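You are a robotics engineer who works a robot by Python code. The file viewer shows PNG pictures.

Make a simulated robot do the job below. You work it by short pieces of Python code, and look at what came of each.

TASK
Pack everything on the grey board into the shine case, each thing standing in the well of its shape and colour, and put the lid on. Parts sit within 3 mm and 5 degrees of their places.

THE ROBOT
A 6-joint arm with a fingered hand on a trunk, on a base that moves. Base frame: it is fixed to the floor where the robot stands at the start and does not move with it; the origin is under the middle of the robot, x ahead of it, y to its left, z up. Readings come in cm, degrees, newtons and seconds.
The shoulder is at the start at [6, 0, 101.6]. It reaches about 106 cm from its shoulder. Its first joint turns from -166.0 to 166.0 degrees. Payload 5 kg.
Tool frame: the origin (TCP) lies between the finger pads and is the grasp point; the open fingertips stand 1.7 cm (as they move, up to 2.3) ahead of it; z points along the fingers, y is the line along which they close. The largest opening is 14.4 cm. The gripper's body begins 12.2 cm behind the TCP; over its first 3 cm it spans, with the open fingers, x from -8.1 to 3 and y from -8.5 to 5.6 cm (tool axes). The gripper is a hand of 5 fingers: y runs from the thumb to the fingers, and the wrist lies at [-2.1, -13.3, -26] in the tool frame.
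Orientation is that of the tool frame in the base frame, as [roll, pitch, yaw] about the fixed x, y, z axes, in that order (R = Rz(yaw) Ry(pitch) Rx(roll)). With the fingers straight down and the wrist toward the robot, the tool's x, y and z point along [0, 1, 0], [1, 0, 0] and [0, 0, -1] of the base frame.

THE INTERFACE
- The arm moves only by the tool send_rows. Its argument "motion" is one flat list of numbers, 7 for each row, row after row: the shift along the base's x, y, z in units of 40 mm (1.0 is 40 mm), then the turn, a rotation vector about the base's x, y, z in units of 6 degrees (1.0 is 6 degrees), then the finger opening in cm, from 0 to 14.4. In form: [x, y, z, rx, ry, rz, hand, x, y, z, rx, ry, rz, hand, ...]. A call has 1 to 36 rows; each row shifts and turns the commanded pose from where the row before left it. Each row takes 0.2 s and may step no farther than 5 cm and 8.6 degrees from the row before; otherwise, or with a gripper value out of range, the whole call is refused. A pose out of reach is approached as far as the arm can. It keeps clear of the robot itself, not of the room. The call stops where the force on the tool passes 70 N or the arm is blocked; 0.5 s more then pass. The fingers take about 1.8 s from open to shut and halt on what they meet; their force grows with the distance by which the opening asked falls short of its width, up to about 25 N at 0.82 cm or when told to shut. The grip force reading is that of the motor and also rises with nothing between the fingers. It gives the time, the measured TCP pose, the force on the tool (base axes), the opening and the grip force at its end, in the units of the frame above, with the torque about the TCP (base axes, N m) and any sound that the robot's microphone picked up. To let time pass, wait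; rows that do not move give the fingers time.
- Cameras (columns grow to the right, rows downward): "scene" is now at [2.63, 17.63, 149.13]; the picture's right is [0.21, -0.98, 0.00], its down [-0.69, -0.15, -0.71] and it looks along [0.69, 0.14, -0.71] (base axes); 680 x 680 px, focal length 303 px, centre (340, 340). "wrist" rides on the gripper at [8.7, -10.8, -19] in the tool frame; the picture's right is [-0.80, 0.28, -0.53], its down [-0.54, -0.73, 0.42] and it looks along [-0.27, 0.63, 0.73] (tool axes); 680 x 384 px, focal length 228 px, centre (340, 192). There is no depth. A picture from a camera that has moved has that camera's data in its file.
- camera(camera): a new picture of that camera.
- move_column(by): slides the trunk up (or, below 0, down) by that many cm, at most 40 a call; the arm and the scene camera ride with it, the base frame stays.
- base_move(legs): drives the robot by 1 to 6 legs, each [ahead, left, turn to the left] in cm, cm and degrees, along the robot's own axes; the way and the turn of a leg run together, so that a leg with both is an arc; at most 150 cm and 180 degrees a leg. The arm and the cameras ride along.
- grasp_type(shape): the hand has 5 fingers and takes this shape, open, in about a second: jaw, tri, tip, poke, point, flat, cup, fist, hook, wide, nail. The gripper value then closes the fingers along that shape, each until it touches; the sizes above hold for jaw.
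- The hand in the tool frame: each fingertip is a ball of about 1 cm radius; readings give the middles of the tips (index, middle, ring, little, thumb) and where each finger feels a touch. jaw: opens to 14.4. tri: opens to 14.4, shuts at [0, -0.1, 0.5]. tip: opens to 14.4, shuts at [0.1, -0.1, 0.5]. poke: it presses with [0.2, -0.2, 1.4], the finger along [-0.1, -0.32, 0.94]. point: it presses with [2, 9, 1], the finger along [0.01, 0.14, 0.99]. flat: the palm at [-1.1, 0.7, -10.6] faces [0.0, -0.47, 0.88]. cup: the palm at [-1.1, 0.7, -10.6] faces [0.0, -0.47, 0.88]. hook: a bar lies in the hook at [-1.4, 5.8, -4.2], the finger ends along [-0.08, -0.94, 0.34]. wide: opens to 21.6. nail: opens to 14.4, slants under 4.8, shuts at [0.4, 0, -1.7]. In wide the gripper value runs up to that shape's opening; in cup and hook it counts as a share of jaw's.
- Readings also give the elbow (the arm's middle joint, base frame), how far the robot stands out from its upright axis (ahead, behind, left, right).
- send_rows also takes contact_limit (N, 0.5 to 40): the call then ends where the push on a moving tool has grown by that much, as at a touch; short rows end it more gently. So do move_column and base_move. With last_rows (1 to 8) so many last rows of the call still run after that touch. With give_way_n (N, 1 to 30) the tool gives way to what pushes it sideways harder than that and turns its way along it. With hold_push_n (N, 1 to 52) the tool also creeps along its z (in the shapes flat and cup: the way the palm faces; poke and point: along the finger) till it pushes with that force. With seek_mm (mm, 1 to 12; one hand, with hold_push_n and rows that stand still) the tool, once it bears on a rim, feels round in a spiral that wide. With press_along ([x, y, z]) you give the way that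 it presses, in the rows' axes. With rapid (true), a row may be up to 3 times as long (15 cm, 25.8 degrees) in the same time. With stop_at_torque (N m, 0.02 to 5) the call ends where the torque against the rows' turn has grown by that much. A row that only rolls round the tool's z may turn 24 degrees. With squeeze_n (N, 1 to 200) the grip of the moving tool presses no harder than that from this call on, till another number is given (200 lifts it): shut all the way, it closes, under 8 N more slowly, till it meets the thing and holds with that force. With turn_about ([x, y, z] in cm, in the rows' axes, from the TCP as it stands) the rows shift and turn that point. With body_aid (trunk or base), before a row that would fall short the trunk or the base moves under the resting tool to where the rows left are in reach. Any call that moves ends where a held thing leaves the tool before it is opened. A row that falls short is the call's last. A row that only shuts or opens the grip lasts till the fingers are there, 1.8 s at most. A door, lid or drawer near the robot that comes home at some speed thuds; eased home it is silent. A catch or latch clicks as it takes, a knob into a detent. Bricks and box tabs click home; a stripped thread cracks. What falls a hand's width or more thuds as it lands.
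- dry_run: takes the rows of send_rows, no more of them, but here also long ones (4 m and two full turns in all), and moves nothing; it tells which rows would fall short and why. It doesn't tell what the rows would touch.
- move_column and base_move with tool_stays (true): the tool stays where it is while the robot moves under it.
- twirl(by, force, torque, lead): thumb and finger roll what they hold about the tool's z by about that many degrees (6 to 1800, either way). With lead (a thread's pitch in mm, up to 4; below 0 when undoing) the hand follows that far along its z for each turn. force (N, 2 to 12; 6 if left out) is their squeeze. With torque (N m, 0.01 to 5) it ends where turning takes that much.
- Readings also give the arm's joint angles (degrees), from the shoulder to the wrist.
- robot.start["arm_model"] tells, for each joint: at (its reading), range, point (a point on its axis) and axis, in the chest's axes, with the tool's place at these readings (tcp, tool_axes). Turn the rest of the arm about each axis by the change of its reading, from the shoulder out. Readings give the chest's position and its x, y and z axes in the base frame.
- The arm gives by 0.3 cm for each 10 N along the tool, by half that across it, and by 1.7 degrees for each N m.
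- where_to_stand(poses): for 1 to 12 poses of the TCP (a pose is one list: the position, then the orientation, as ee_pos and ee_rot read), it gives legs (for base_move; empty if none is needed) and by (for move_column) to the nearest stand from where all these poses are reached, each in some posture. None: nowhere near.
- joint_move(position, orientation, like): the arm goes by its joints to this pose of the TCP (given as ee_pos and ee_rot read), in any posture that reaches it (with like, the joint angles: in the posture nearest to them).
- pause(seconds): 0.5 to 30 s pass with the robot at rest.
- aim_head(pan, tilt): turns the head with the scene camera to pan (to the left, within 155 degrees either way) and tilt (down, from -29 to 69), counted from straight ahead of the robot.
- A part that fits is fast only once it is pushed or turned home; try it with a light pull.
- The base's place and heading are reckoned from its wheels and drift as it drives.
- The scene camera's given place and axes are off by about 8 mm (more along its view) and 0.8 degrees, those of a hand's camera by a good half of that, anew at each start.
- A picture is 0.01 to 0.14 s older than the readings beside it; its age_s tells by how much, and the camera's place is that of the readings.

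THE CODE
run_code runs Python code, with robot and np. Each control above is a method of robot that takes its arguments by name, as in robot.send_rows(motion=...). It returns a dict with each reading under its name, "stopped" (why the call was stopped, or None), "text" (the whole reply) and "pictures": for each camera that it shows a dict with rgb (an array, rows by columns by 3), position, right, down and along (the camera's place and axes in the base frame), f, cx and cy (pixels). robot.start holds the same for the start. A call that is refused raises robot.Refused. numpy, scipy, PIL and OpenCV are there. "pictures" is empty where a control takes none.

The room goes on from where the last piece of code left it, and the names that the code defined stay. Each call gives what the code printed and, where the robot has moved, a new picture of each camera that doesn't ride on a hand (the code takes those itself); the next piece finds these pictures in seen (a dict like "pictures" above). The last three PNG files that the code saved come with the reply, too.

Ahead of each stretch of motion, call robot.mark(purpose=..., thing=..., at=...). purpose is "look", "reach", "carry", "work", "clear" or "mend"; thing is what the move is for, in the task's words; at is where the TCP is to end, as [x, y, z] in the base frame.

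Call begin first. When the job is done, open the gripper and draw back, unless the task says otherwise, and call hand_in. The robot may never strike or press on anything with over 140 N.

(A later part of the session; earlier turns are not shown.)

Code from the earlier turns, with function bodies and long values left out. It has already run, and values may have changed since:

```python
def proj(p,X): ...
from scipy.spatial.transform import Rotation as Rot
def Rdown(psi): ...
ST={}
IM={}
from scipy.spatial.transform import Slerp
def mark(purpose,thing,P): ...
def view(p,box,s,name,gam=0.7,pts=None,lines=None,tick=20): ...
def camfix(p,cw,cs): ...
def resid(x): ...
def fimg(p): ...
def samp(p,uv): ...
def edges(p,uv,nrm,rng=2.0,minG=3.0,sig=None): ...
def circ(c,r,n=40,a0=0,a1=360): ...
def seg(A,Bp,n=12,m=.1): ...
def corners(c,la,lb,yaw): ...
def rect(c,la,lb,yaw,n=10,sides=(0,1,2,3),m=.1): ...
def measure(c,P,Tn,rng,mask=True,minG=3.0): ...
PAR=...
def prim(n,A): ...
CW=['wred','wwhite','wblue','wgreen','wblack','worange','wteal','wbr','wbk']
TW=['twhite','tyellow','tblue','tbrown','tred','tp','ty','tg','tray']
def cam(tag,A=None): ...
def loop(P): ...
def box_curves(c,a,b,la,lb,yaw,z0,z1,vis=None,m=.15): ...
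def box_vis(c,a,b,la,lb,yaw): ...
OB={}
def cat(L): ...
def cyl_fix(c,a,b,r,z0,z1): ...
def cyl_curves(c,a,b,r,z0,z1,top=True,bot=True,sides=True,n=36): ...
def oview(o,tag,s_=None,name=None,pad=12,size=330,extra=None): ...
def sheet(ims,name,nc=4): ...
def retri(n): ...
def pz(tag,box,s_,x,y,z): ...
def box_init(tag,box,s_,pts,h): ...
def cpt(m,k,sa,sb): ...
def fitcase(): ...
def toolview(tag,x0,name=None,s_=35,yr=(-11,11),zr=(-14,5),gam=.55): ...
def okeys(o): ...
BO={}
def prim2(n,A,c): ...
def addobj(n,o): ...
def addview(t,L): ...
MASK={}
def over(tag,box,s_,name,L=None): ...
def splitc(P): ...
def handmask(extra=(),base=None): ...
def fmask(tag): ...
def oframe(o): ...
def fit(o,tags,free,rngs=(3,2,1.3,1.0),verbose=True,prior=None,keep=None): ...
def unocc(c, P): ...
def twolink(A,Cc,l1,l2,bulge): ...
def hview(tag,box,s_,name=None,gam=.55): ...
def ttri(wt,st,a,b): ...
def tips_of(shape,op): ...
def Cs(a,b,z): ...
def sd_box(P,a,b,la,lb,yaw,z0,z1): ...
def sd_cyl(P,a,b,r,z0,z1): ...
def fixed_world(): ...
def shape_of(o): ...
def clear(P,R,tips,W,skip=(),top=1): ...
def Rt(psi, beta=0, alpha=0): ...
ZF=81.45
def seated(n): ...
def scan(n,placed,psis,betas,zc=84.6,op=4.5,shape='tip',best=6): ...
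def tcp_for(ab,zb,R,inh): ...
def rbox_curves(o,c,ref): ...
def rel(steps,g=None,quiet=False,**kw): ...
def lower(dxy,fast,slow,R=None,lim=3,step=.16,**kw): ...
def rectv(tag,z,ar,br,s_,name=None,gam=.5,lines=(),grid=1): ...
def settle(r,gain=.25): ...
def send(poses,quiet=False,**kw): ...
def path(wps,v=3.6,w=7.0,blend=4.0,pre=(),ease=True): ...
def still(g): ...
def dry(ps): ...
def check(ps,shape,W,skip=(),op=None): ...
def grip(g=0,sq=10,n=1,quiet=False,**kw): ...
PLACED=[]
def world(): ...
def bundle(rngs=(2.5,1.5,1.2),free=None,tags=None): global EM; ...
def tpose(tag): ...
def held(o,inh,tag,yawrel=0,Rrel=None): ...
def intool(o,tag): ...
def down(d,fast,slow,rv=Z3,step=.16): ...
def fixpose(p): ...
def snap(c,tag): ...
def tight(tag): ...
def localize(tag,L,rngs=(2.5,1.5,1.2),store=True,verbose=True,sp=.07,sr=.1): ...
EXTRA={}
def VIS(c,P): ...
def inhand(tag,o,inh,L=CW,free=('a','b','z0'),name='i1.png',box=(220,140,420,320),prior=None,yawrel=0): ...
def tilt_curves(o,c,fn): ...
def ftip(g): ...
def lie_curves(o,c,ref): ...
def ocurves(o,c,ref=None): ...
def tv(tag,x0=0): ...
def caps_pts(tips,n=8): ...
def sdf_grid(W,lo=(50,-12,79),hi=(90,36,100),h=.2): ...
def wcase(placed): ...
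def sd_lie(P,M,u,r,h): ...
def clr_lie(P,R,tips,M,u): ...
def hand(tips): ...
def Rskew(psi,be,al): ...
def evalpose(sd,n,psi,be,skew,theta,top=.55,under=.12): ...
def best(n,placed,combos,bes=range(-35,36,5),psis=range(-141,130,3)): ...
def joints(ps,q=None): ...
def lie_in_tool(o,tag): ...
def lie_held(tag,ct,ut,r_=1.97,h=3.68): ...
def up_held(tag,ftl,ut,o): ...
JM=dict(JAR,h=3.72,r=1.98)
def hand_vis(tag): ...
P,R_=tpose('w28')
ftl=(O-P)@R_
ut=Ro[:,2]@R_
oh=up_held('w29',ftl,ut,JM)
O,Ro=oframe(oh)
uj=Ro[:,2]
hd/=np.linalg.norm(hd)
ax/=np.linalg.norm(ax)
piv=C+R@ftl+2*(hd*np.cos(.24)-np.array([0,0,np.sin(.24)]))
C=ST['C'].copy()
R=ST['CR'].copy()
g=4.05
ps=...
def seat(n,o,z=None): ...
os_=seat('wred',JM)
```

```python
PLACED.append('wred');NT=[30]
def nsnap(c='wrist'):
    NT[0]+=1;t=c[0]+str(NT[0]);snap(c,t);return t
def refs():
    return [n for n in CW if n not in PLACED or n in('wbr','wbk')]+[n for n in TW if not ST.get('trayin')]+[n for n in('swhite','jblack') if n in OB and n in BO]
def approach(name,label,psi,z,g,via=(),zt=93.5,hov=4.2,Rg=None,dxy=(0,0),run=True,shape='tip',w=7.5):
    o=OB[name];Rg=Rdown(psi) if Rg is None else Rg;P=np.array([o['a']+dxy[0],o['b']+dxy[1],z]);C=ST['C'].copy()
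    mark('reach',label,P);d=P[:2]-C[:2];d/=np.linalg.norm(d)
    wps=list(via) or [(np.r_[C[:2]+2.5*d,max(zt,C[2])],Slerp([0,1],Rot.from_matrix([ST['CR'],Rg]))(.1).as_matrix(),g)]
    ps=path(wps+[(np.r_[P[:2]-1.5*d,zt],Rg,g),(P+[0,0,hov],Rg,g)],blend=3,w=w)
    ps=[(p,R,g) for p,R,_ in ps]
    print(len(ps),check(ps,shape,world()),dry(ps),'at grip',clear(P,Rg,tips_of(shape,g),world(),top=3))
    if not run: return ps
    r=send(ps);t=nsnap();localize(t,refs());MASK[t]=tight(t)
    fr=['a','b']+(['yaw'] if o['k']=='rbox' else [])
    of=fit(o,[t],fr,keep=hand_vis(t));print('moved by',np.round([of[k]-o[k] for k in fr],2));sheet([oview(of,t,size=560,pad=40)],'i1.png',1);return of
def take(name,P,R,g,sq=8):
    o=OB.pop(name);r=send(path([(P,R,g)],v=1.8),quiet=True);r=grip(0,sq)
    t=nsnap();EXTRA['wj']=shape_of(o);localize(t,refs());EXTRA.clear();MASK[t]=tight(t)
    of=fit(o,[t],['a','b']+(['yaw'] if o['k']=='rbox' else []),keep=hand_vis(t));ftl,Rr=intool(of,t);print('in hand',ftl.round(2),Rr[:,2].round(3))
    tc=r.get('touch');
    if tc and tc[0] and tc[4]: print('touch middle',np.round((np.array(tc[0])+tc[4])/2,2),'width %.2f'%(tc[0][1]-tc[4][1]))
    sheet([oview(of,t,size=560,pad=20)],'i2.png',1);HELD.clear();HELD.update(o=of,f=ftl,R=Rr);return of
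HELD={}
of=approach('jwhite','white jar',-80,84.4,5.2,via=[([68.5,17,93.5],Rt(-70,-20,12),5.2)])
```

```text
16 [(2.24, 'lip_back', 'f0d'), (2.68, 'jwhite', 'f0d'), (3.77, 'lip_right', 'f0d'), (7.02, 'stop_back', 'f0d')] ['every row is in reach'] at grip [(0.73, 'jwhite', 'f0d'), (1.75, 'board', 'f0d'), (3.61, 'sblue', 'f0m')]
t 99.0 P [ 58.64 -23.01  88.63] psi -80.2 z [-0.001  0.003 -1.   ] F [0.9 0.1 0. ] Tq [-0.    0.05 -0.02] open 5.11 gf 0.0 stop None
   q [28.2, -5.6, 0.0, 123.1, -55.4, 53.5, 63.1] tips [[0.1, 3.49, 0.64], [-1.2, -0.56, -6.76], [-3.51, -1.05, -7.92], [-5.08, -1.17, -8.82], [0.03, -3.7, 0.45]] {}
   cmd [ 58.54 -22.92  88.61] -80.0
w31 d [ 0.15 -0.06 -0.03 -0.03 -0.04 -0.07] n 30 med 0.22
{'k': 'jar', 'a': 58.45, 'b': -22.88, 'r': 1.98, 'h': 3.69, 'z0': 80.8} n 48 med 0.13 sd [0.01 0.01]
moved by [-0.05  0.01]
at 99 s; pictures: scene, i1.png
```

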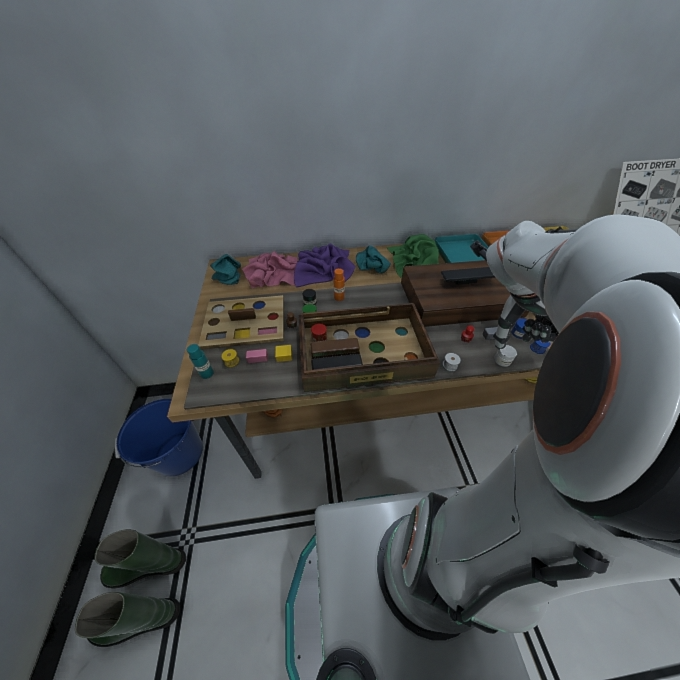

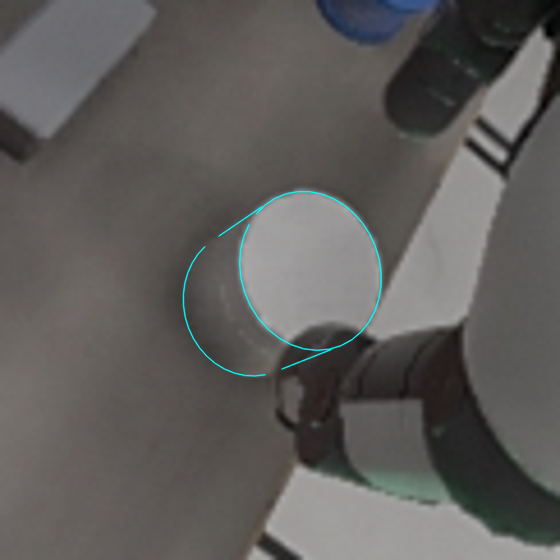

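```python
def aim(of,z,psi,dy=.1): return np.array([of['a'],of['b'],z])+Rdown(psi)@[0,dy,0]
of=take('jwhite',aim(of,84.38,-80),Rdown(-80),5.2)
def plan_place(well,psi,theta,beta=0,ztop=82.41,depth=.96,rad=2.0):
    """tool pose with the thing's low edge on the well's floor"""
    y=Rdown(psi)[:,1];th=np.radians(theta);uf=np.array([0,0,1])*np.cos(th)+y*np.sin(th)
    R=Rskew(psi,beta,theta);ut=HELD['R'][:,2];a_=np.cross(R@ut,uf);n_=np.linalg.norm(a_)
    if n_>1e-6: R=Rot.from_rotvec(a_/n_*np.arcsin(n_)).as_matrix()@R
    zb=ztop-depth+rad*abs(np.sin(th));foot=np.array([*PAR[well][:2],zb])+y*(zb-(ztop-.2))*np.tan(th)
    PL.clear();PL.update(well=well,R=R,P=foot-R@HELD['f'],foot=foot,u=uf,y=y*np.sign(theta),theta=abs(theta),ztop=ztop,rad=rad,depth=depth)
PL={}
def carry(label,zt=93.2,hov=1.75,via=(),op=3.6,run=True,w=7.5,v=3.6,shape='tip',lift=(0,0)):
    C=ST['C'].copy();Ph=PL['P']+PL['u']*hov;mark('carry',label,PL['P']);d=Ph[:2]-C[:2];d/=np.linalg.norm(d)
    ps=path([([C[0]+lift[0],C[1]+lift[1],zt],None,0)]+list(via)+[(np.r_[Ph[:2]-1.2*d,zt],PL['R'],0),(Ph+PL['u']*2.5,PL['R'],0),(Ph,PL['R'],0)],v=v,w=w,blend=2.5)
    ps=[(p,R,0) for p,R,_ in ps];W=world()
    # the thing's own room on the way
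    o=HELD['o'];rr=o.get('r',max(o.get('la',0),o.get('lb',0))/2);t_=np.linspace(0,6.28,12);ring=np.c_[rr*np.cos(t_),rr*np.sin(t_),0*t_]@HELD['R'].T+HELD['f']
    room=min((round(float((sd_box if s_[0]=='box' else sd_cyl)(ring@R.T+p,*s_[1:]).min()),2),n) for p,R,_ in ps for n,s_ in W.items() if n not in('board','insert','tray'))
    print(len(ps),check(ps,shape,W,op=op),'thing',room,dry(ps),'at the end',clear(PL['P'],PL['R'],tips_of(shape,op+.45),W,top=3))
    if not run: return ps
    r=send(ps);return sight()
def sight(free=('a','b','z0','ta','tb'),name='i1.png',scene=False):
    t=nsnap();o=HELD['o']
    oh=held(o,HELD['f'],t,Rrel=HELD['R']);EXTRA['wj']=('cyl',oh['a'],oh['b'],o.get('r',2.5)+.5,oh['z0'],oh['z0']+o['h']+.3);localize(t,refs());EXTRA.clear();MASK[t]=tight(t)
    oh=held(o,HELD['f'],t,Rrel=HELD['R']);tags=[t]
    if scene: ts=nsnap('scene');tags.append(ts)
    of=fit(oh,tags,list(free),prior=dict(a=.2,b=.2,z0=.08,ta=1.5,tb=1.5,yaw=2),keep=hand_vis(t),verbose=False)
    f,Rr=intool(of,t);O,Ro=oframe(of);u=Ro[:,2];Q=O+u*(PL['ztop']-.2-O[2])/u[2]
    PL.update(off=np.r_[PAR[PL['well']][:2]-Q[:2],0],now=O,unow=u,of=of,tag=t)
    print('in hand',f.round(2),'was',HELD['f'].round(2),'axis',Rr[:,2].round(3),'foot',O.round(2),'to the well',PL['off'].round(2),'tool-cmd',(tpose(t)[0]-ST['C']).round(2))
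    HELD.update(f=f,R=Rr)
    if name: sheet([oview(of,k,size=600,pad=25,extra=[(proj(cam(k),l),(255,255,0)) for l in splitc(prim(PL['well'],PAR)[0])]) for k in tags],name,len(tags))
    return of
plan_place('wwhite',-117,7);of=carry('white jar')
```

```text
t 101.8 P [ 58.41 -22.94  84.24] psi -80.2 z [-0.001  0.003 -1.   ] F [ 0.2 -0.6 -0.7] Tq [ 0.01 -0.03 -0.01] open 3.23 gf 8.4 stop None
   q [28.3, -2.5, 0.0, 126.6, -58.4, 47.8, 71.1] tips [[0.0, 2.64, 0.53], [-1.27, -0.46, -7.51], [-3.54, -1.01, -8.62], [-5.04, -0.97, -9.45], [0.01, -3.04, 0.45]] {'touch': [[-0.04, 1.8, 0.63], None, None, None, [-0.05, -2.12, 0.48]]}
   cmd [ 58.44 -22.96  84.32] -80.1
w32 d [ 0.03 -0.03 -0.   -0.01 -0.01 -0.02] n 22 med 0.21
{'k': 'jar', 'a': 58.46, 'b': -22.87, 'r': 1.98, 'h': 3.69, 'z0': 80.8} n 40 med 0.07 sd [0.01 0.01]
in hand [-0.02 -0.11  3.45] [ 0.    -0.004 -1.   ]
touch middle [-0.04 -0.16  0.55] width 3.92
17 [(0.97, 'ledge_back', 'td'), (1.38, 'lip_back', 'td'), (2.61, 'board', 'f0d'), (3.67, 'lip_right', 'f0d'), (7.65, 'rsmall', 'f0d')] thing (1.2, 'ledge_back') ['every row is in reach'] at the end [(0.45, 'ledge_back', 'td'), (0.46, 'insert', 'f0d'), (0.47, 'wred', 'td')]
t 106.2 P [70.87 15.92 86.88] psi -116.7 z [ 0.054  0.107 -0.993] F [ 0.6 -0.6 -1.4] Tq [ 0.05 -0.01  0.  ] open 3.27 gf 8.4 stop None
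   q [-18.3, 21.4, 0.0, 90.5, -56.1, 109.8, 103.8] tips [[0.0, 2.64, 0.53], [-1.16, -0.26, -8.33], [-3.68, -0.78, -9.3], [-5.13, -0.8, -10.03], [0.02, -2.91, 0.38]] {'touch': [[0.09, 1.91, 0.6], None, None, None, [-0.03, -2.13, 0.4]]}
   cmd [70.79 15.86 86.85] -116.9
w33 d [ 0.05 -0.04  0.06 -0.04  0.01  0.07] n 170 med 0.14
in hand [ 0.01 -0.13  3.33] was [-0.02 -0.11  3.45] axis [-0.    -0.014 -1.   ] foot [71.12 16.27 83.61] to the well [-0.13  0.06  0.  ] tool-cmd [ 0.08 -0.06  0.06]
at 106 s; pictures: scene, i2.png, i1.png
```

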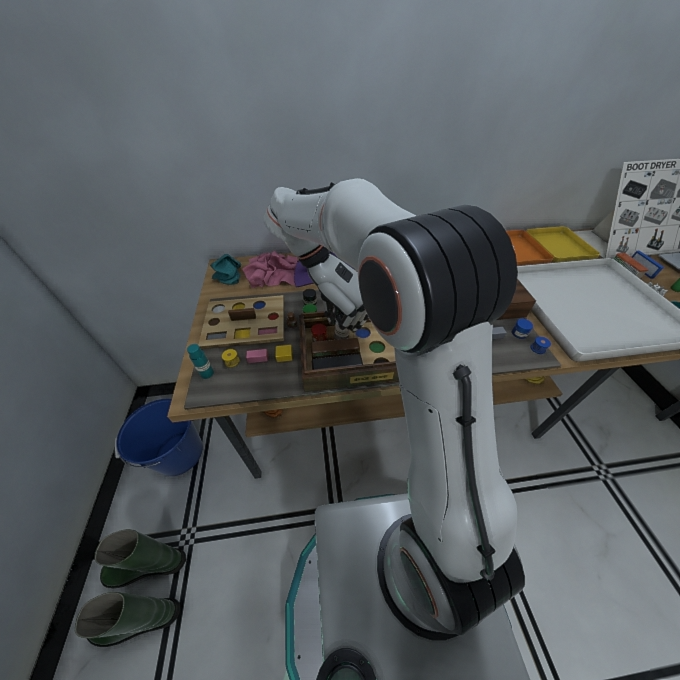

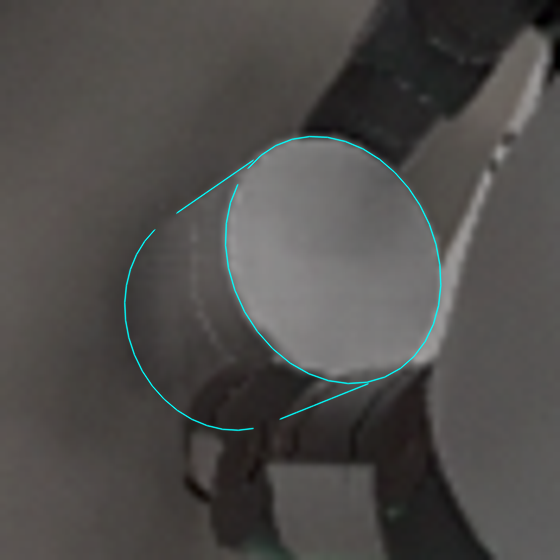

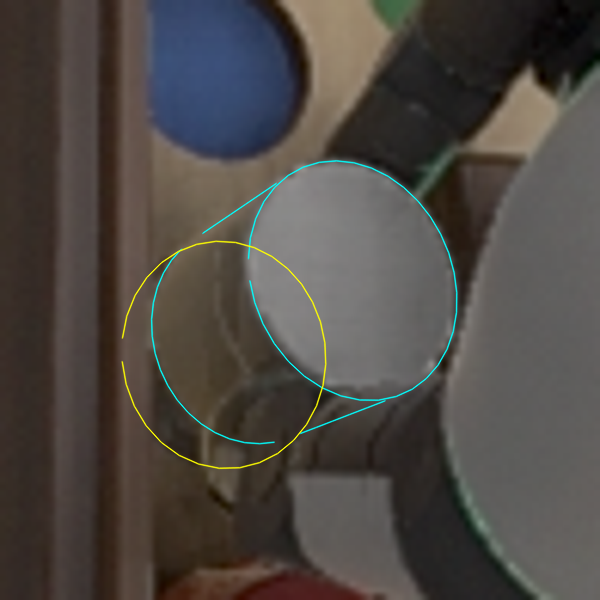

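```python
def insert(b0=-.17,b1=.08,lim=3,extra=.25,gain=1.0):
    u=PL['unow'];O=PL['now'];C=ST['C'].copy();R=ST['CR'].copy();off=PL['off']*gain;y=PL['y']
    e=PL['rad']*np.sqrt(max(0,1-u[2]**2));s_in=(O[2]-e-PL['ztop'])/u[2];s_hi=s_in+2*e/u[2];s_end=s_in+PL['depth']/u[2]
    ss=[(s_in-.2)*.55,s_in-.2]+list(np.arange(s_in-.04,s_end+extra+.01,.16));ps=[]
    for i,s_ in enumerate(ss):
        k=1 if i else .8;bb=b0+(b1-b0)*np.clip((s_-s_in-.08)/max(s_hi-s_in-.08,.1),0,1)
        ps.append((C-u*s_+k*(off+y*bb),R,0))
    r=send(ps,contact_limit=lim)
    t=nsnap();o=HELD['o'];oh=held(o,HELD['f'],t,Rrel=HELD['R']);EXTRA['wj']=('cyl',oh['a'],oh['b'],o.get('r',2.5)+.5,oh['z0'],oh['z0']+o['h']+.3);localize(t,refs());EXTRA.clear();MASK[t]=tight(t)
    oh=held(o,HELD['f'],t,Rrel=HELD['R']);O,Ro=oframe(oh);u=Ro[:,2];e=PL['rad']*np.sqrt(max(0,1-u[2]**2));PL['in']=PL['ztop']-(O[2]-e);PL['tag']=t
    print('foot',O.round(2),'well',PAR[PL['well']][:2].round(2),'low edge under the rim %.2f'%PL['in'],'high edge %.2f'%(PL['in']-2*e))
    sheet([oview(oh,t,size=600,pad=25,extra=[(proj(cam(t),l),(255,255,0)) for l in splitc(prim(PL['well'],PAR)[0])])],'i1.png',1)
    return r
r=insert()
```

```text
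t 108.9 P [70.84 15.86 84.95] psi -116.7 z [ 0.054  0.107 -0.993] F [0.5 0.7 0.3] Tq [-0.02 -0.01 -0.01] open 3.28 gf 8.6 stop stopped in row 10: the force on the tool changed by as much as was asked; the commanded pose now lies on the row's line, as far along as the tool got
   q [-18.5, 22.2, 0.0, 92.0, -54.6, 106.8, 106.2] tips [[0.0, 2.64, 0.53], [-1.16, -0.26, -8.33], [-3.68, -0.78, -9.3], [-5.13, -0.8, -10.03], [0.02, -2.96, 0.33]] {'touch': [[0.09, 1.87, 0.56], None, None, None, [-0.01, -2.12, 0.41]]}
   cmd [70.72 16.03 84.96] -116.9
w34 d [-0.06  0.03 -0.03  0.03  0.02 -0.13] n 151 med 0.17
foot [71.01 16.34 81.73] well [71.06 16.47] low edge under the rim 0.90 high edge 0.47
at 109 s; pictures: scene, i1.png
```

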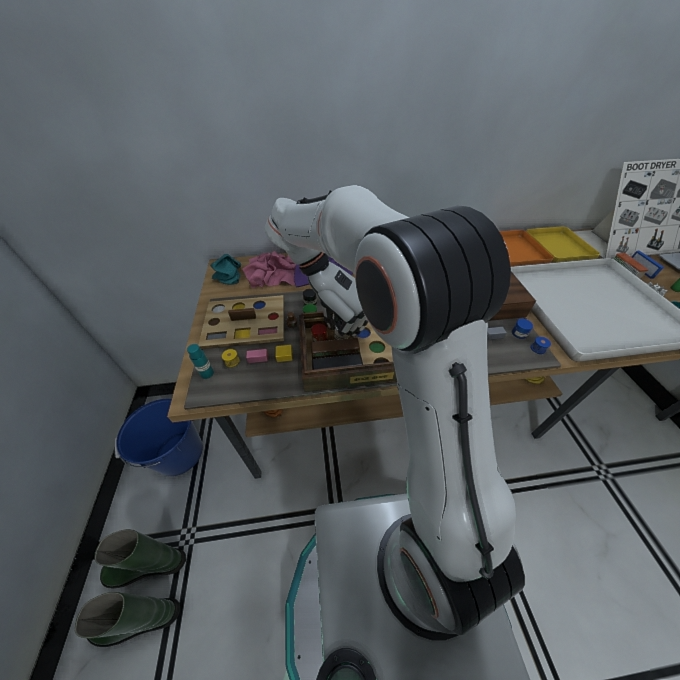

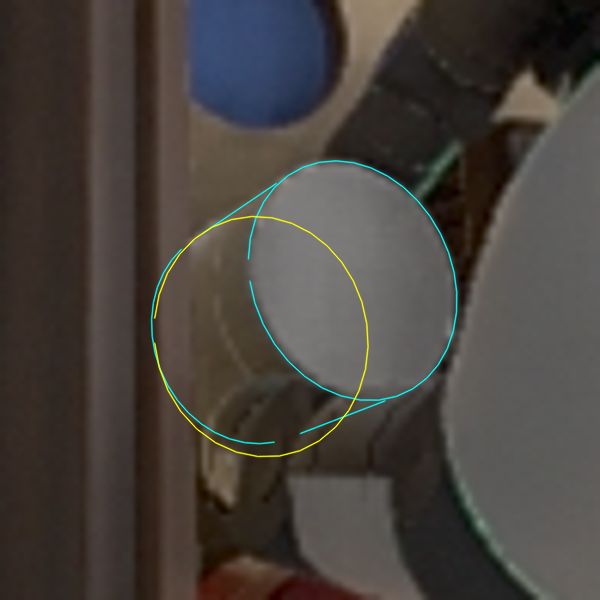

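```python
def release(label,g,right=3.0,up=4.5,z=None,shape='tip',side=(0,0)):
    C=ST['C'].copy();R=ST['CR'].copy();mark('clear',label,C+[side[0],side[1],up]);ps=[]
    u=R@HELD['R'][:,2];ax=np.cross(u,[0,0,1]);n_=np.linalg.norm(ax)
    if right and n_>.02:
        ax/=n_;hd=np.r_[u[:2],0]/np.linalg.norm(u[:2]);piv=C+R@HELD['f']+PL['rad']*(hd-np.array([0,0,n_]));k=int(np.ceil(right/2.5))
        for i in range(1,k+1):
            Q=Rot.from_rotvec(ax*np.radians(right*i/k)).as_matrix();ps.append((piv+Q@(C-piv),Q@R,0))
        C,R=ps[-1][:2]
    ps+=[(C,R,g),(C+[0,0,.15],R,g),(C+[0,0,.6],R,g),(C+[0,0,1.4],R,g)]
    for t in(.6,.88,1): ps.append((C+[side[0]*t*t,side[1]*t*t,up*t],R,g))
    print(check(ps[-7:],shape,world(),op=g)[:3]);r=send(ps)
    w=PL['well'];PLACED.append(w);t=nsnap();localize(t,refs());MASK[t]=tight(t)
    os_=dict(HELD['o'],a=float(PAR[w][0]),b=float(PAR[w][1]),z0=PL['ztop']-PL['depth'],ta=0,tb=0)
    if os_['k']=='rbox': os_['yaw']=float(PAR['tyaw'][0])
    SEATED[w]=os_;sheet([oview(os_,t,size=560,pad=25)],'i2.png',1);return r
SEATED={'wred':seat('wred',JM)}
r=release('white jar',4.1)
of=approach('jblue','blue jar',-75,84.4,5.2)
```

```text
[(0.2, 'wred', 'td'), (0.81, 'ledge_back', 'td'), (1.27, 'lip_back', 'td')]
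t 111.8 P [70.68 16.11 89.32] psi -116.7 z [ 0.031  0.062 -0.998] F [-0.2  0.2  0.5] Tq [-0.01 -0.01 -0.01] open 4.11 gf 0.1 stop None
   q [-19.6, 22.3, 0.0, 86.4, -62.0, 118.2, 99.1] tips [[0.01, 3.1, 0.6], [-1.21, -0.56, -6.72], [-3.52, -1.0, -7.96], [-5.19, -1.14, -8.88], [0.03, -3.18, 0.43]] {}
   cmd [70.77 16.17 89.36] -116.9
w35 d [-0.03  0.    0.07 -0.06  0.06  0.12] n 185 med 0.20
17 [(2.24, 'lip_back', 'td'), (2.72, 'jblue', 'f0d'), (4.02, 'lip_right', 'f0d'), (5.1, 'lid', 'f0d')] ['every row is in reach'] at grip [(0.46, 'grey', 'td'), (0.77, 'jblue', 'f0d'), (1.75, 'board', 'f0d')]
t 116.2 P [ 66.76 -31.77  88.59] psi -74.9 z [-0.     0.002 -1.   ] F [-0.4  0.   0.5] Tq [ 0.   -0.02  0.  ] open 4.94 gf 0.0 stop None
   q [33.8, 10.9, 0.0, 104.2, -49.5, 48.4, 51.7] tips [[-0.01, 3.63, 0.61], [-1.19, -0.45, -6.78], [-3.52, -1.0, -7.96], [-5.19, -1.13, -8.84], [-0.03, -3.72, 0.47]] {}
   cmd [ 66.74 -31.73  88.6 ] -75.0
w36 no edges
{'k': 'jar', 'a': 66.66, 'b': -31.69, 'r': 1.94, 'h': 3.67, 'z0': 80.8} n 53 med 0.18 sd [0.01 0.01]
moved by [-0.07  0.03]
at 116 s; pictures: scene, i2.png, i1.png
```

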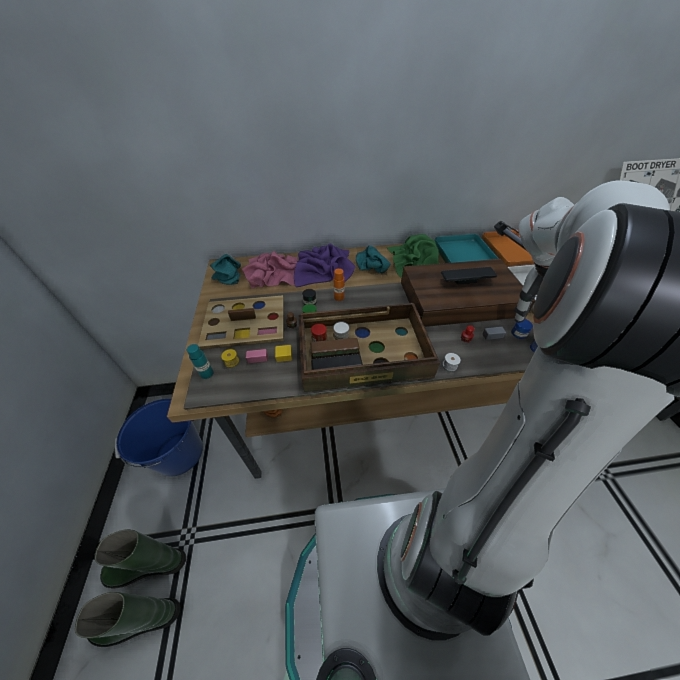

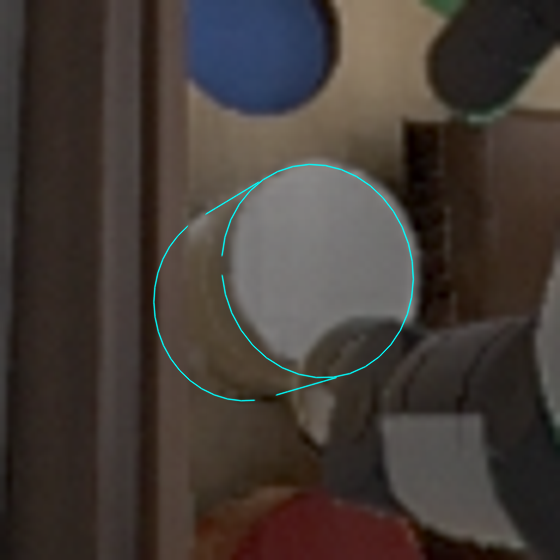

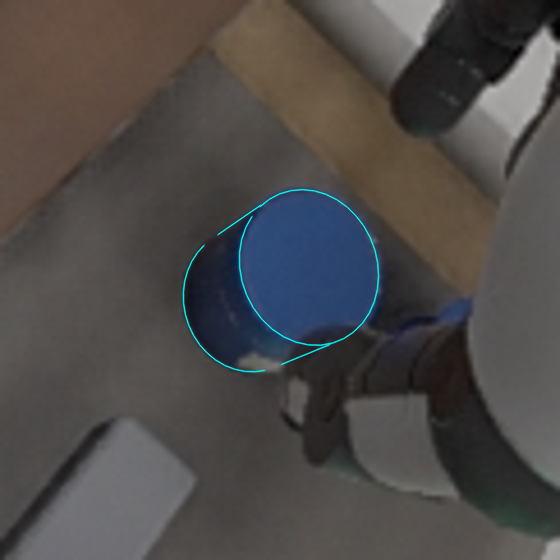

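```python
ts=nsnap('scene');localize(ts,['wgreen','wteal','wblue','tp','ty','tg','twhite','tbrown','tray'],sp=.05,sr=.1)
def topfit(w,tags):
    o=SEATED[w];return fit(dict(k='top',a=o['a'],b=o['b'],r=1.96,h=o['h'],z0=o['z0']),tags,['a','b','z0'],keep=lambda c,P:hand_vis(c['tag'])(c,P) if c['cam']=='wrist' else np.ones(len(P),bool))
topfit('wwhite',['w35',ts]);topfit('wred',['w30',ts])
of=take('jblue',aim(of,84.38,-75),Rdown(-75),5.2)
plan_place('wblue',-117,7);of=carry('blue jar',zt=93.6)
```

```text
s37 d [0.   0.   0.   0.01 0.   0.01] n 293 med 0.13
{'k': 'top', 'a': 70.92, 'b': 16.4, 'r': 1.96, 'h': 3.69, 'z0': 81.49} n 65 med 0.16 sd [0.02 0.02 0.03]
{'k': 'top', 'a': 70.92, 'b': 22.23, 'r': 1.96, 'h': 3.72, 'z0': 81.6} n 56 med 0.15 sd [0.03 0.02 0.04]
t 119.0 P [ 66.59 -31.83  84.39] psi -74.9 z [-0.002  0.001 -1.   ] F [ 0.1 -0.4  0.6] Tq [ 0.05 -0.01 -0.04] open 3.42 gf 8.0 stop None
   q [33.9, 13.4, 0.0, 107.3, -52.2, 43.3, 58.5] tips [[0.02, 2.66, 0.58], [-1.23, -0.66, -7.63], [-3.49, -0.97, -8.76], [-5.09, -0.96, -9.49], [0.0, -2.89, 0.39]] {'touch': [[0.03, 2.03, 0.56], None, None, None, [0.01, -2.03, 0.47]]}
   cmd [ 66.65 -31.8   84.39] -75.0
w38 no edges
{'k': 'jar', 'a': 66.66, 'b': -31.96, 'r': 1.94, 'h': 3.67, 'z0': 80.8} n 50 med 0.17 sd [0.01 0.01]
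in hand [0.09 0.04 3.7 ] [-0.002 -0.001 -1.   ]
touch middle [0.02 0.   0.52] width 4.06
17 [(1.09, 'ledge_back', 'td'), (1.46, 'lip_back', 'td'), (1.68, 'grey', 'td'), (4.02, 'lip_right', 'f0d'), (4.72, 'lid', 'f0d')] thing (1.25, 'ledge_back') ['every row is in reach'] at the end [(0.39, 'wwhite', 'td'), (0.5, 'ledge_back', 'td'), (0.71, 'lip_back', 'tp')]
t 123.0 P [70.75 10.15 87.23] psi -117.1 z [ 0.055  0.105 -0.993] F [-0.2 -0.  -1.3] Tq [-0.01  0.01  0.01] open 3.4 gf 7.9 stop None
   q [-12.7, 19.1, 0.0, 93.3, -56.7, 106.9, 100.8] tips [[0.02, 2.66, 0.58], [-1.26, -0.34, -8.24], [-3.66, -0.62, -9.32], [-5.36, -0.83, -10.06], [-0.08, -2.91, 0.44]] {'touch': [[0.0, 2.02, 0.6], None, None, None, [-0.13, -1.98, 0.4]]}
   cmd [70.78 10.19 87.14] -117.0
w39 d [-0.05  0.06  0.04 -0.01  0.03 -0.01] n 83 med 0.16
in hand [ 0.12 -0.17  3.5 ] was [0.09 0.04 3.7 ] axis [ 0.014  0.032 -0.999] foot [71.17 10.54 83.72] to the well [-0.13 -0.09  0.  ] tool-cmd [ 0.02 -0.12  0.04]
at 123 s; pictures: scene, i2.png, i1.png
```

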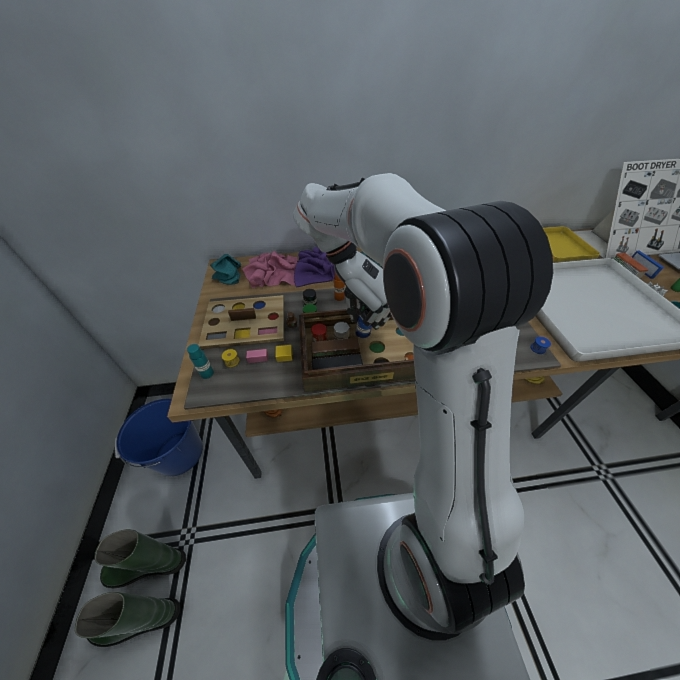

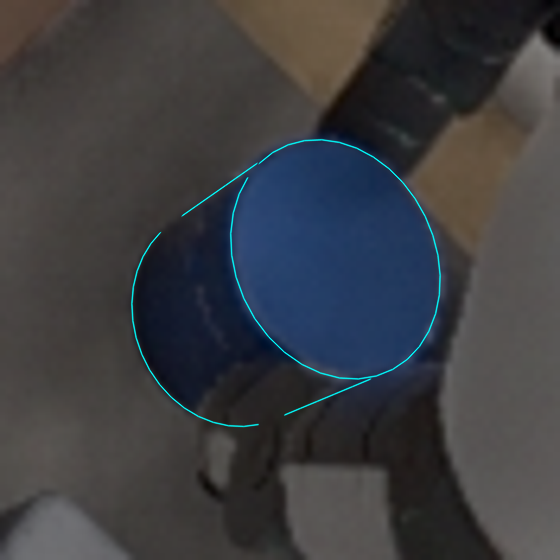

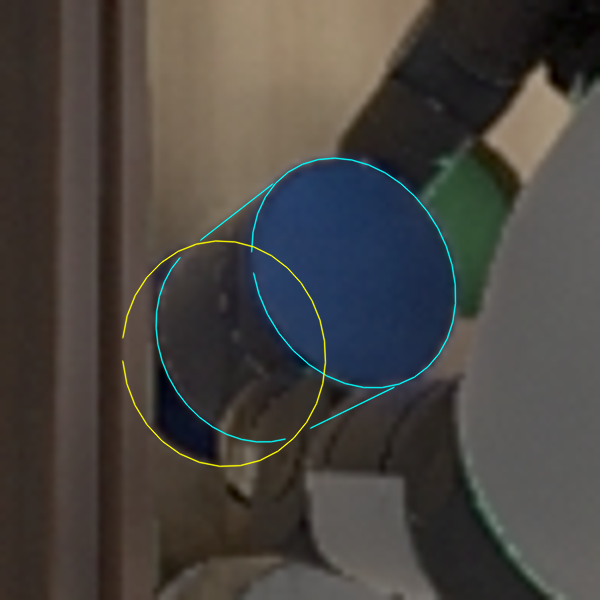

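```python
PL['off']=np.array([-.09,-.01,0]);r=insert()
```

```text
t 125.7 P [70.86 10.41 85.14] psi -117.1 z [ 0.055  0.103 -0.993] F [-0.5  0.5  0.6] Tq [0.01 0.03 0.  ] open 3.4 gf 7.6 stop stopped in row 10: the force on the tool changed by as much as was asked; the commanded pose now lies on the row's line, as far along as the tool got
   q [-13.0, 20.1, 0.0, 94.7, -55.3, 103.9, 103.4] tips [[0.02, 2.66, 0.58], [-1.26, -0.34, -8.24], [-3.66, -0.62, -9.32], [-5.36, -0.83, -10.06], [-0.08, -2.91, 0.44]] {'touch': [[0.0, 1.94, 0.64], None, None, None, [-0.15, -1.97, 0.35]]}
   cmd [70.76 10.39 85.13] -117.0
w40 d [-0.04  0.03  0.04 -0.02  0.02  0.03] n 63 med 0.14
foot [71.14 10.84 81.81] well [71.12 10.66] low edge under the rim 0.90 high edge 0.30
at 126 s; pictures: scene, i1.png
```

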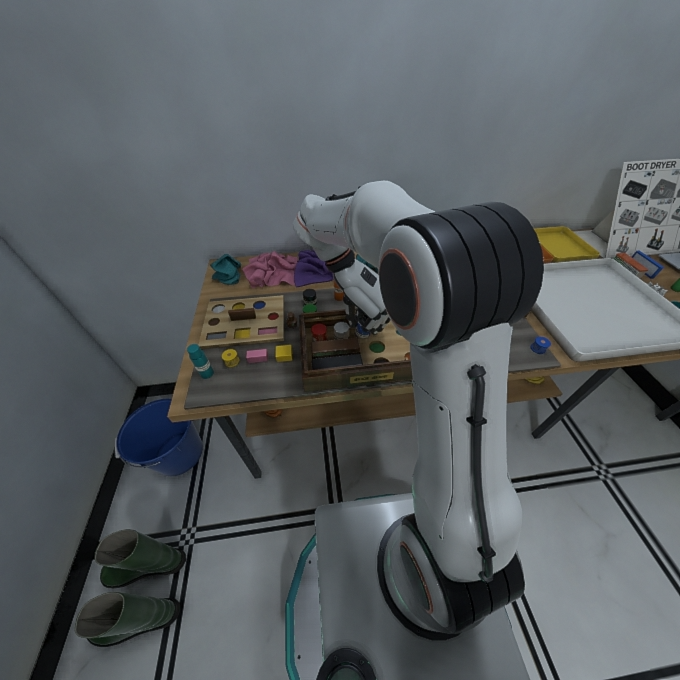

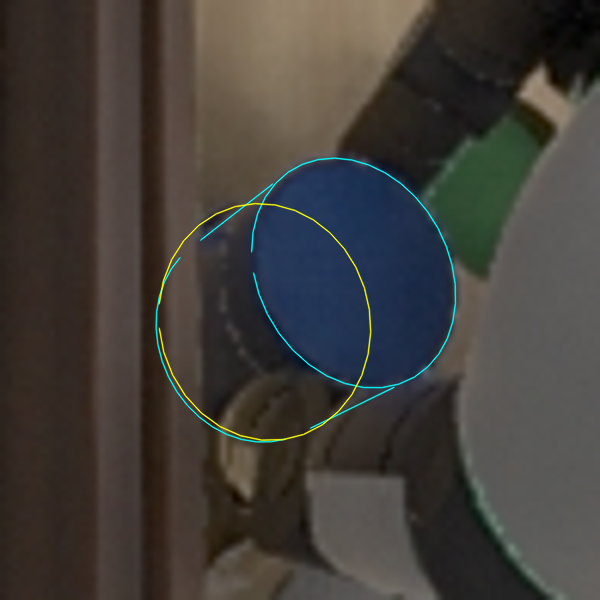

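```python
r=release('blue jar',4.1,right=3.5)
def pickscan(name,z,g,psis=range(-135,121,15),shape='tip',W=None,be=0,al=0):
    W=dict(W or world());W.pop(name,None);W.pop('board');o=OB[name]
    return [(psi,*clear(np.array([o['a'],o['b'],z]),Rt(psi,be,al),tips_of(shape,g),W)[:2]) for psi in psis]
print(pickscan('jgreen',84.4,5.0));W=world();W.pop('jgreen');print(pickscan('jblack',84.4,5.0,W=W))
sd=sdf_grid(wcase(PLACED));print([(psi,round(evalpose(sd,'wgreen',psi,0,0,7)[0],2)) for psi in range(-135,121,15)])
sd=sdf_grid(wcase(PLACED+['wgreen']));print([(psi,round(evalpose(sd,'wblack',psi,0,0,7)[0],2)) for psi in range(-135,121,5)])
```

```text
[(0.06, 'wwhite', 'td'), (0.85, 'ledge_back', 'td'), (1.17, 'lip_back', 'td')]
t 128.6 P [70.84 10.66 89.58] psi -117.1 z [ 0.031  0.053 -0.998] F [-0.3  0.2 -0.5] Tq [ 0.   -0.02  0.  ] open 4.03 gf 0.2 stop None
   q [-14.4, 20.0, 0.0, 89.4, -62.6, 114.9, 97.1] tips [[-0.07, 3.1, 0.56], [-1.21, -0.67, -6.86], [-3.46, -1.01, -8.09], [-5.22, -1.23, -8.93], [-0.17, -3.21, 0.39]] {}
   cmd [70.85 10.62 89.55] -117.0
w41 d [ 0.06  0.01  0.05 -0.06  0.02  0.01] n 103 med 0.17
[(-135, -0.85, 'wall_back'), (-120, 0.15, 'lip_back'), (-105, 0.3, 'lip_back'), (-90, -0.09, 'bsmall'), (-75, -0.82, 'bsmall'), (-60, -0.77, 'bsmall'), (-45, -0.14, 'wall_left'), (-30, -0.98, 'wall_left'), (-15, -1.31, 'wall_back'), (0, -1.47, 'wall_back'), (15, -1.34, 'wall_back'), (30, -1.09, 'wall_back'), (45, -0.37, 'wall_back'), (60, 0.53, 'wall_back'), (75, 0.82, 'bsmall'), (90, -0.39, 'bsmall'), (105, -1.08, 'bsmall'), (120, -0.97, 'bsmall')]
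[(-135, 3.45, 'borange'), (-120, 2.11, 'borange'), (-105, 0.65, 'borange'), (-90, -0.2, 'borange'), (-75, 0.21, 'borange'), (-60, 0.59, 'borange'), (-45, 0.29, 'borange'), (-30, -0.15, 'borange'), (-15, 0.51, 'borange'), (0, 1.18, 'borange'), (15, 1.52, 'borange'), (30, 2.19, 'borange'), (45, 3.11, 'borange'), (60, 2.73, 'borange'), (75, 1.3, 'borange'), (90, 0.27, 'borange'), (105, 0.17, 'borange'), (120, 1.07, 'borange')]
[(-135, 0.6), (-120, 1.1), (-105, 1.11), (-90, 1.01), (-75, 1.09), (-60, 1.18), (-45, 1.18), (-30, 1.18), (-15, 1.01), (0, -0.07), (15, -0.77), (30, -0.83), (45, -0.34), (60, 0.09), (75, -0.29), (90, -0.37), (105, -0.24), (120, 0.27)]
[(-135, -1.2), (-130, -1.2), (-125, -1.15), (-120, -0.76), (-115, -0.3), (-110, 0.18), (-105, 0.47), (-100, 0.61), (-95, 0.83), (-90, 1.01), (-85, 1.02), (-80, 1.05), (-75, 1.01), (-70, 0.79), (-65, 0.56), (-60, 0.33), (-55, 0.11), (-50, -0.1), (-45, -0.29), (-40, -0.46), (-35, -0.62), (-30, -0.76), (-25, -0.87), (-20, -0.96), (-15, -1.02), (-10, -1.03), (-5, -1.11), (0, -1.13), (5, -1.09), (10, -1.04), (15, -1.02), (20, -0.97), (25, -0.9), (30, -0.79), (35, -0.66), (40, -0.51), (45, -0.34), (50, -0.16), (55, 0.04), (60, 0.06), (65, -0.11), (70, -0.2), (75, -0.29), (80, -0.33), (85, -0.36), (90, -0.36), (95, -0.35), (100, -0.31), (105, -0.24), (110, -0.26), (115, -0.7), (120, -1.06)]
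at 129 s; pictures: scene, i2.png
```

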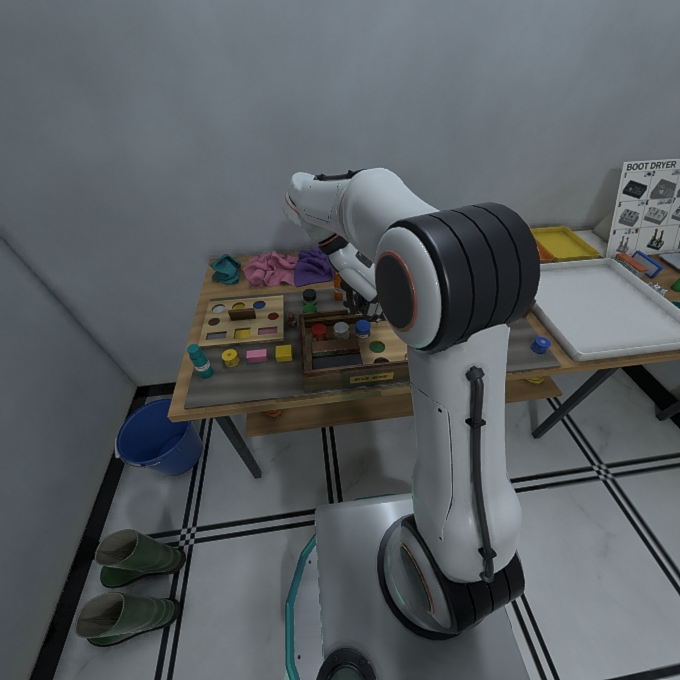

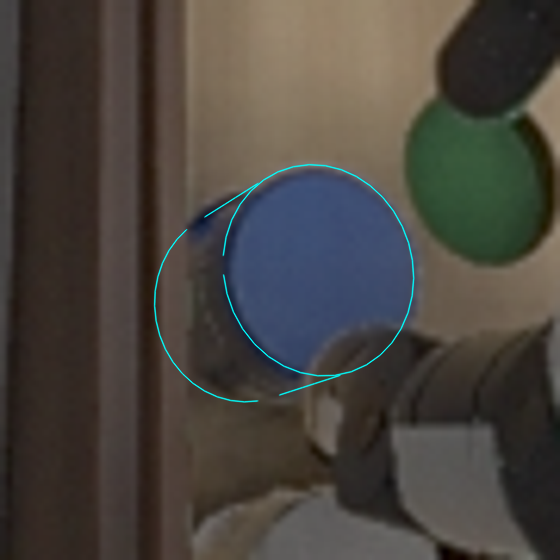

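```python
for be in(8,14): print(be,pickscan('jgreen',84.4,4.9,psis=range(-120,-94,4),be=be))
Rg=Rt(-108,12);ps=approach('jgreen','green jar',-108,84.4,4.9,Rg=Rg,run=False,zt=93,hov=5);print(joints(ps)[-3:])
```

```text
8 [(-120, 0.68, 'wall_back'), (-116, 0.8, 'lip_back'), (-112, 0.86, 'lip_back'), (-108, 0.93, 'lip_back'), (-104, 0.86, 'bsmall'), (-100, 0.62, 'bsmall'), (-96, 0.37, 'bsmall')]
14 [(-120, 0.88, 'wall_back'), (-116, 1.27, 'lip_back'), (-112, 1.31, 'bsmall'), (-108, 1.05, 'bsmall'), (-104, 0.8, 'bsmall'), (-100, 0.56, 'bsmall'), (-96, 0.33, 'bsmall')]
7 [(2.07, 'lip_back', 'td'), (2.53, 'wall_back', 'f0d')] ['would fall short: row 5 (row 5: joint 5 at its end (1 is at the shoulder); short by 0.7 cm and 1.0 degrees; the last pose is in reach with the trunk moved by 5.0 cm; with body_aid the robot looks for a place from which the rows are in reach)'] at grip [(0.63, 'jgreen', 'f0d'), (1.07, 'bsmall', 'td'), (1.27, 'lip_back', 'f2p')]
[[-22.   47.   45.  -99.  164.   46.    0.4]
 [-22.   51.   41.  -98.  164.   46.    0.7]
 [-23.   53.   39.  -98.  164.   47.    0.6]]
at 129 s; pictures: scene
```

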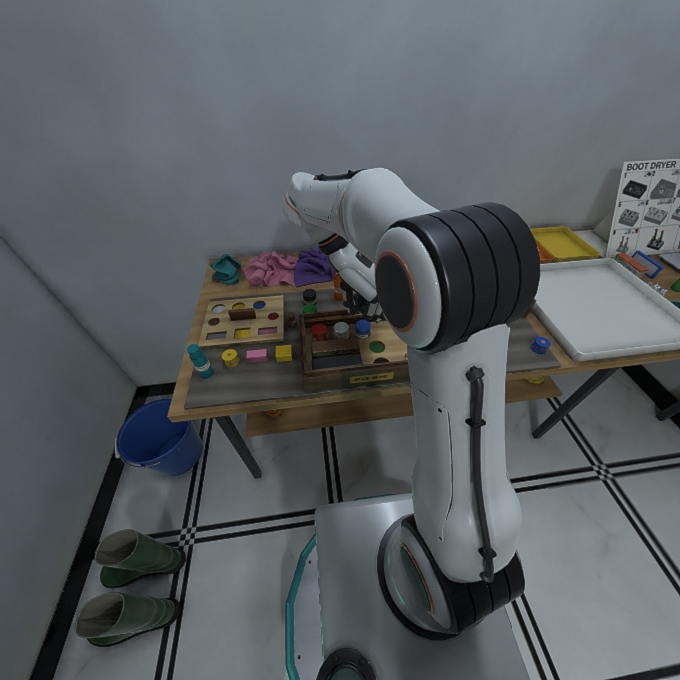

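```python
o=OB['jgreen'];W=world();W.pop('jgreen');W.pop('board')
for psi,be,al in((-103,7,0),(-102,8,5),(-104,8,6),(-100,8,8),(-104,6,4)):
    R=Rskew(psi,be,al);P=np.array([o['a'],o['b'],83.9])-R@[0,-.1,.48]
    print(psi,be,al,clear(P,R,tips_of('tip',4.8),W,top=2),joints([(P+[0,0,8],R,0),(P,R,0)]).tolist())
```

```text
-103 7 0 [(0.91, 'bsmall', 'td'), (0.96, 'lip_back', 'f2p')] [[-24.0, 48.0, 43.0, -94.0, 155.0, 53.0, 0.0], [-24.0, 49.0, 53.0, -76.0, 134.0, 74.0, 0.0]]
-102 8 5 [(0.81, 'lip_back', 'f2p'), (0.85, 'bsmall', 'td')] [[-23.0, 45.0, 47.0, -82.0, 146.0, 59.0, 0.0], [-23.0, 46.0, 57.0, -68.0, 127.0, 77.0, 0.0]]
-104 8 6 [(0.68, 'lip_back', 'f2p'), (0.97, 'bsmall', 'td')] [[-22.0, 45.0, 46.0, -81.0, 146.0, 60.0, 0.0], [-22.0, 46.0, 57.0, -66.0, 127.0, 78.0, 0.0]]
-100 8 8 [(0.71, 'lip_back', 'f3p'), (0.74, 'bsmall', 'td')] [[-22.0, 42.0, 51.0, -74.0, 138.0, 63.0, 0.0], [-22.0, 43.0, 60.0, -63.0, 121.0, 78.0, 0.0]]
-104 6 4 [(0.61, 'lip_back', 'f2p'), (0.97, 'bsmall', 'td')] [[-23.0, 44.0, 48.0, -82.0, 145.0, 63.0, 0.0], [-23.0, 45.0, 58.0, -68.0, 127.0, 80.0, 0.0]]
at 129 s; pictures: none, as the robot has not moved
```

```python
Rg=Rskew(-102,8,2);PC=np.array([0,-.1,.48]);off=-Rg@PC
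of=approach('jgreen','green jar',-102,83.88+off[2],4.9,Rg=Rg,dxy=off[:2],zt=92.2,hov=5)
```

```text
7 [(1.96, 'lip_back', 'td'), (2.83, 'wall_back', 'f0d')] ['every row is in reach'] at grip [(0.63, 'jgreen', 'td'), (0.83, 'bsmall', 'td'), (0.96, 'lip_back', 'f2p')]
t 131.2 P [79.92 24.07 89.48] psi -102.1 z [-0.13   0.059 -0.99 ] F [1.  0.6 0.8] Tq [-0.01 -0.01  0.  ] open 4.65 gf 0.0 stop None
   q [-23.5, 46.5, 0.0, 49.0, -81.4, 142.7, 63.5] tips [[-0.01, 3.42, 0.62], [-1.36, -0.42, -6.63], [-3.52, -1.01, -7.92], [-5.08, -1.16, -8.88], [0.02, -3.62, 0.36]] {}
   cmd [79.92 24.12 89.38] -102.0
w42 d [ 0.08  0.08  0.03 -0.01 -0.01 -0.07] n 134 med 0.17
{'k': 'jar', 'a': 79.84, 'b': 24.3, 'r': 1.94, 'h': 3.72, 'z0': 80.8} n 59 med 0.20 sd [0.02 0.02]
moved by [-0.03  0.03]
at 131 s; pictures: scene, i1.png
```

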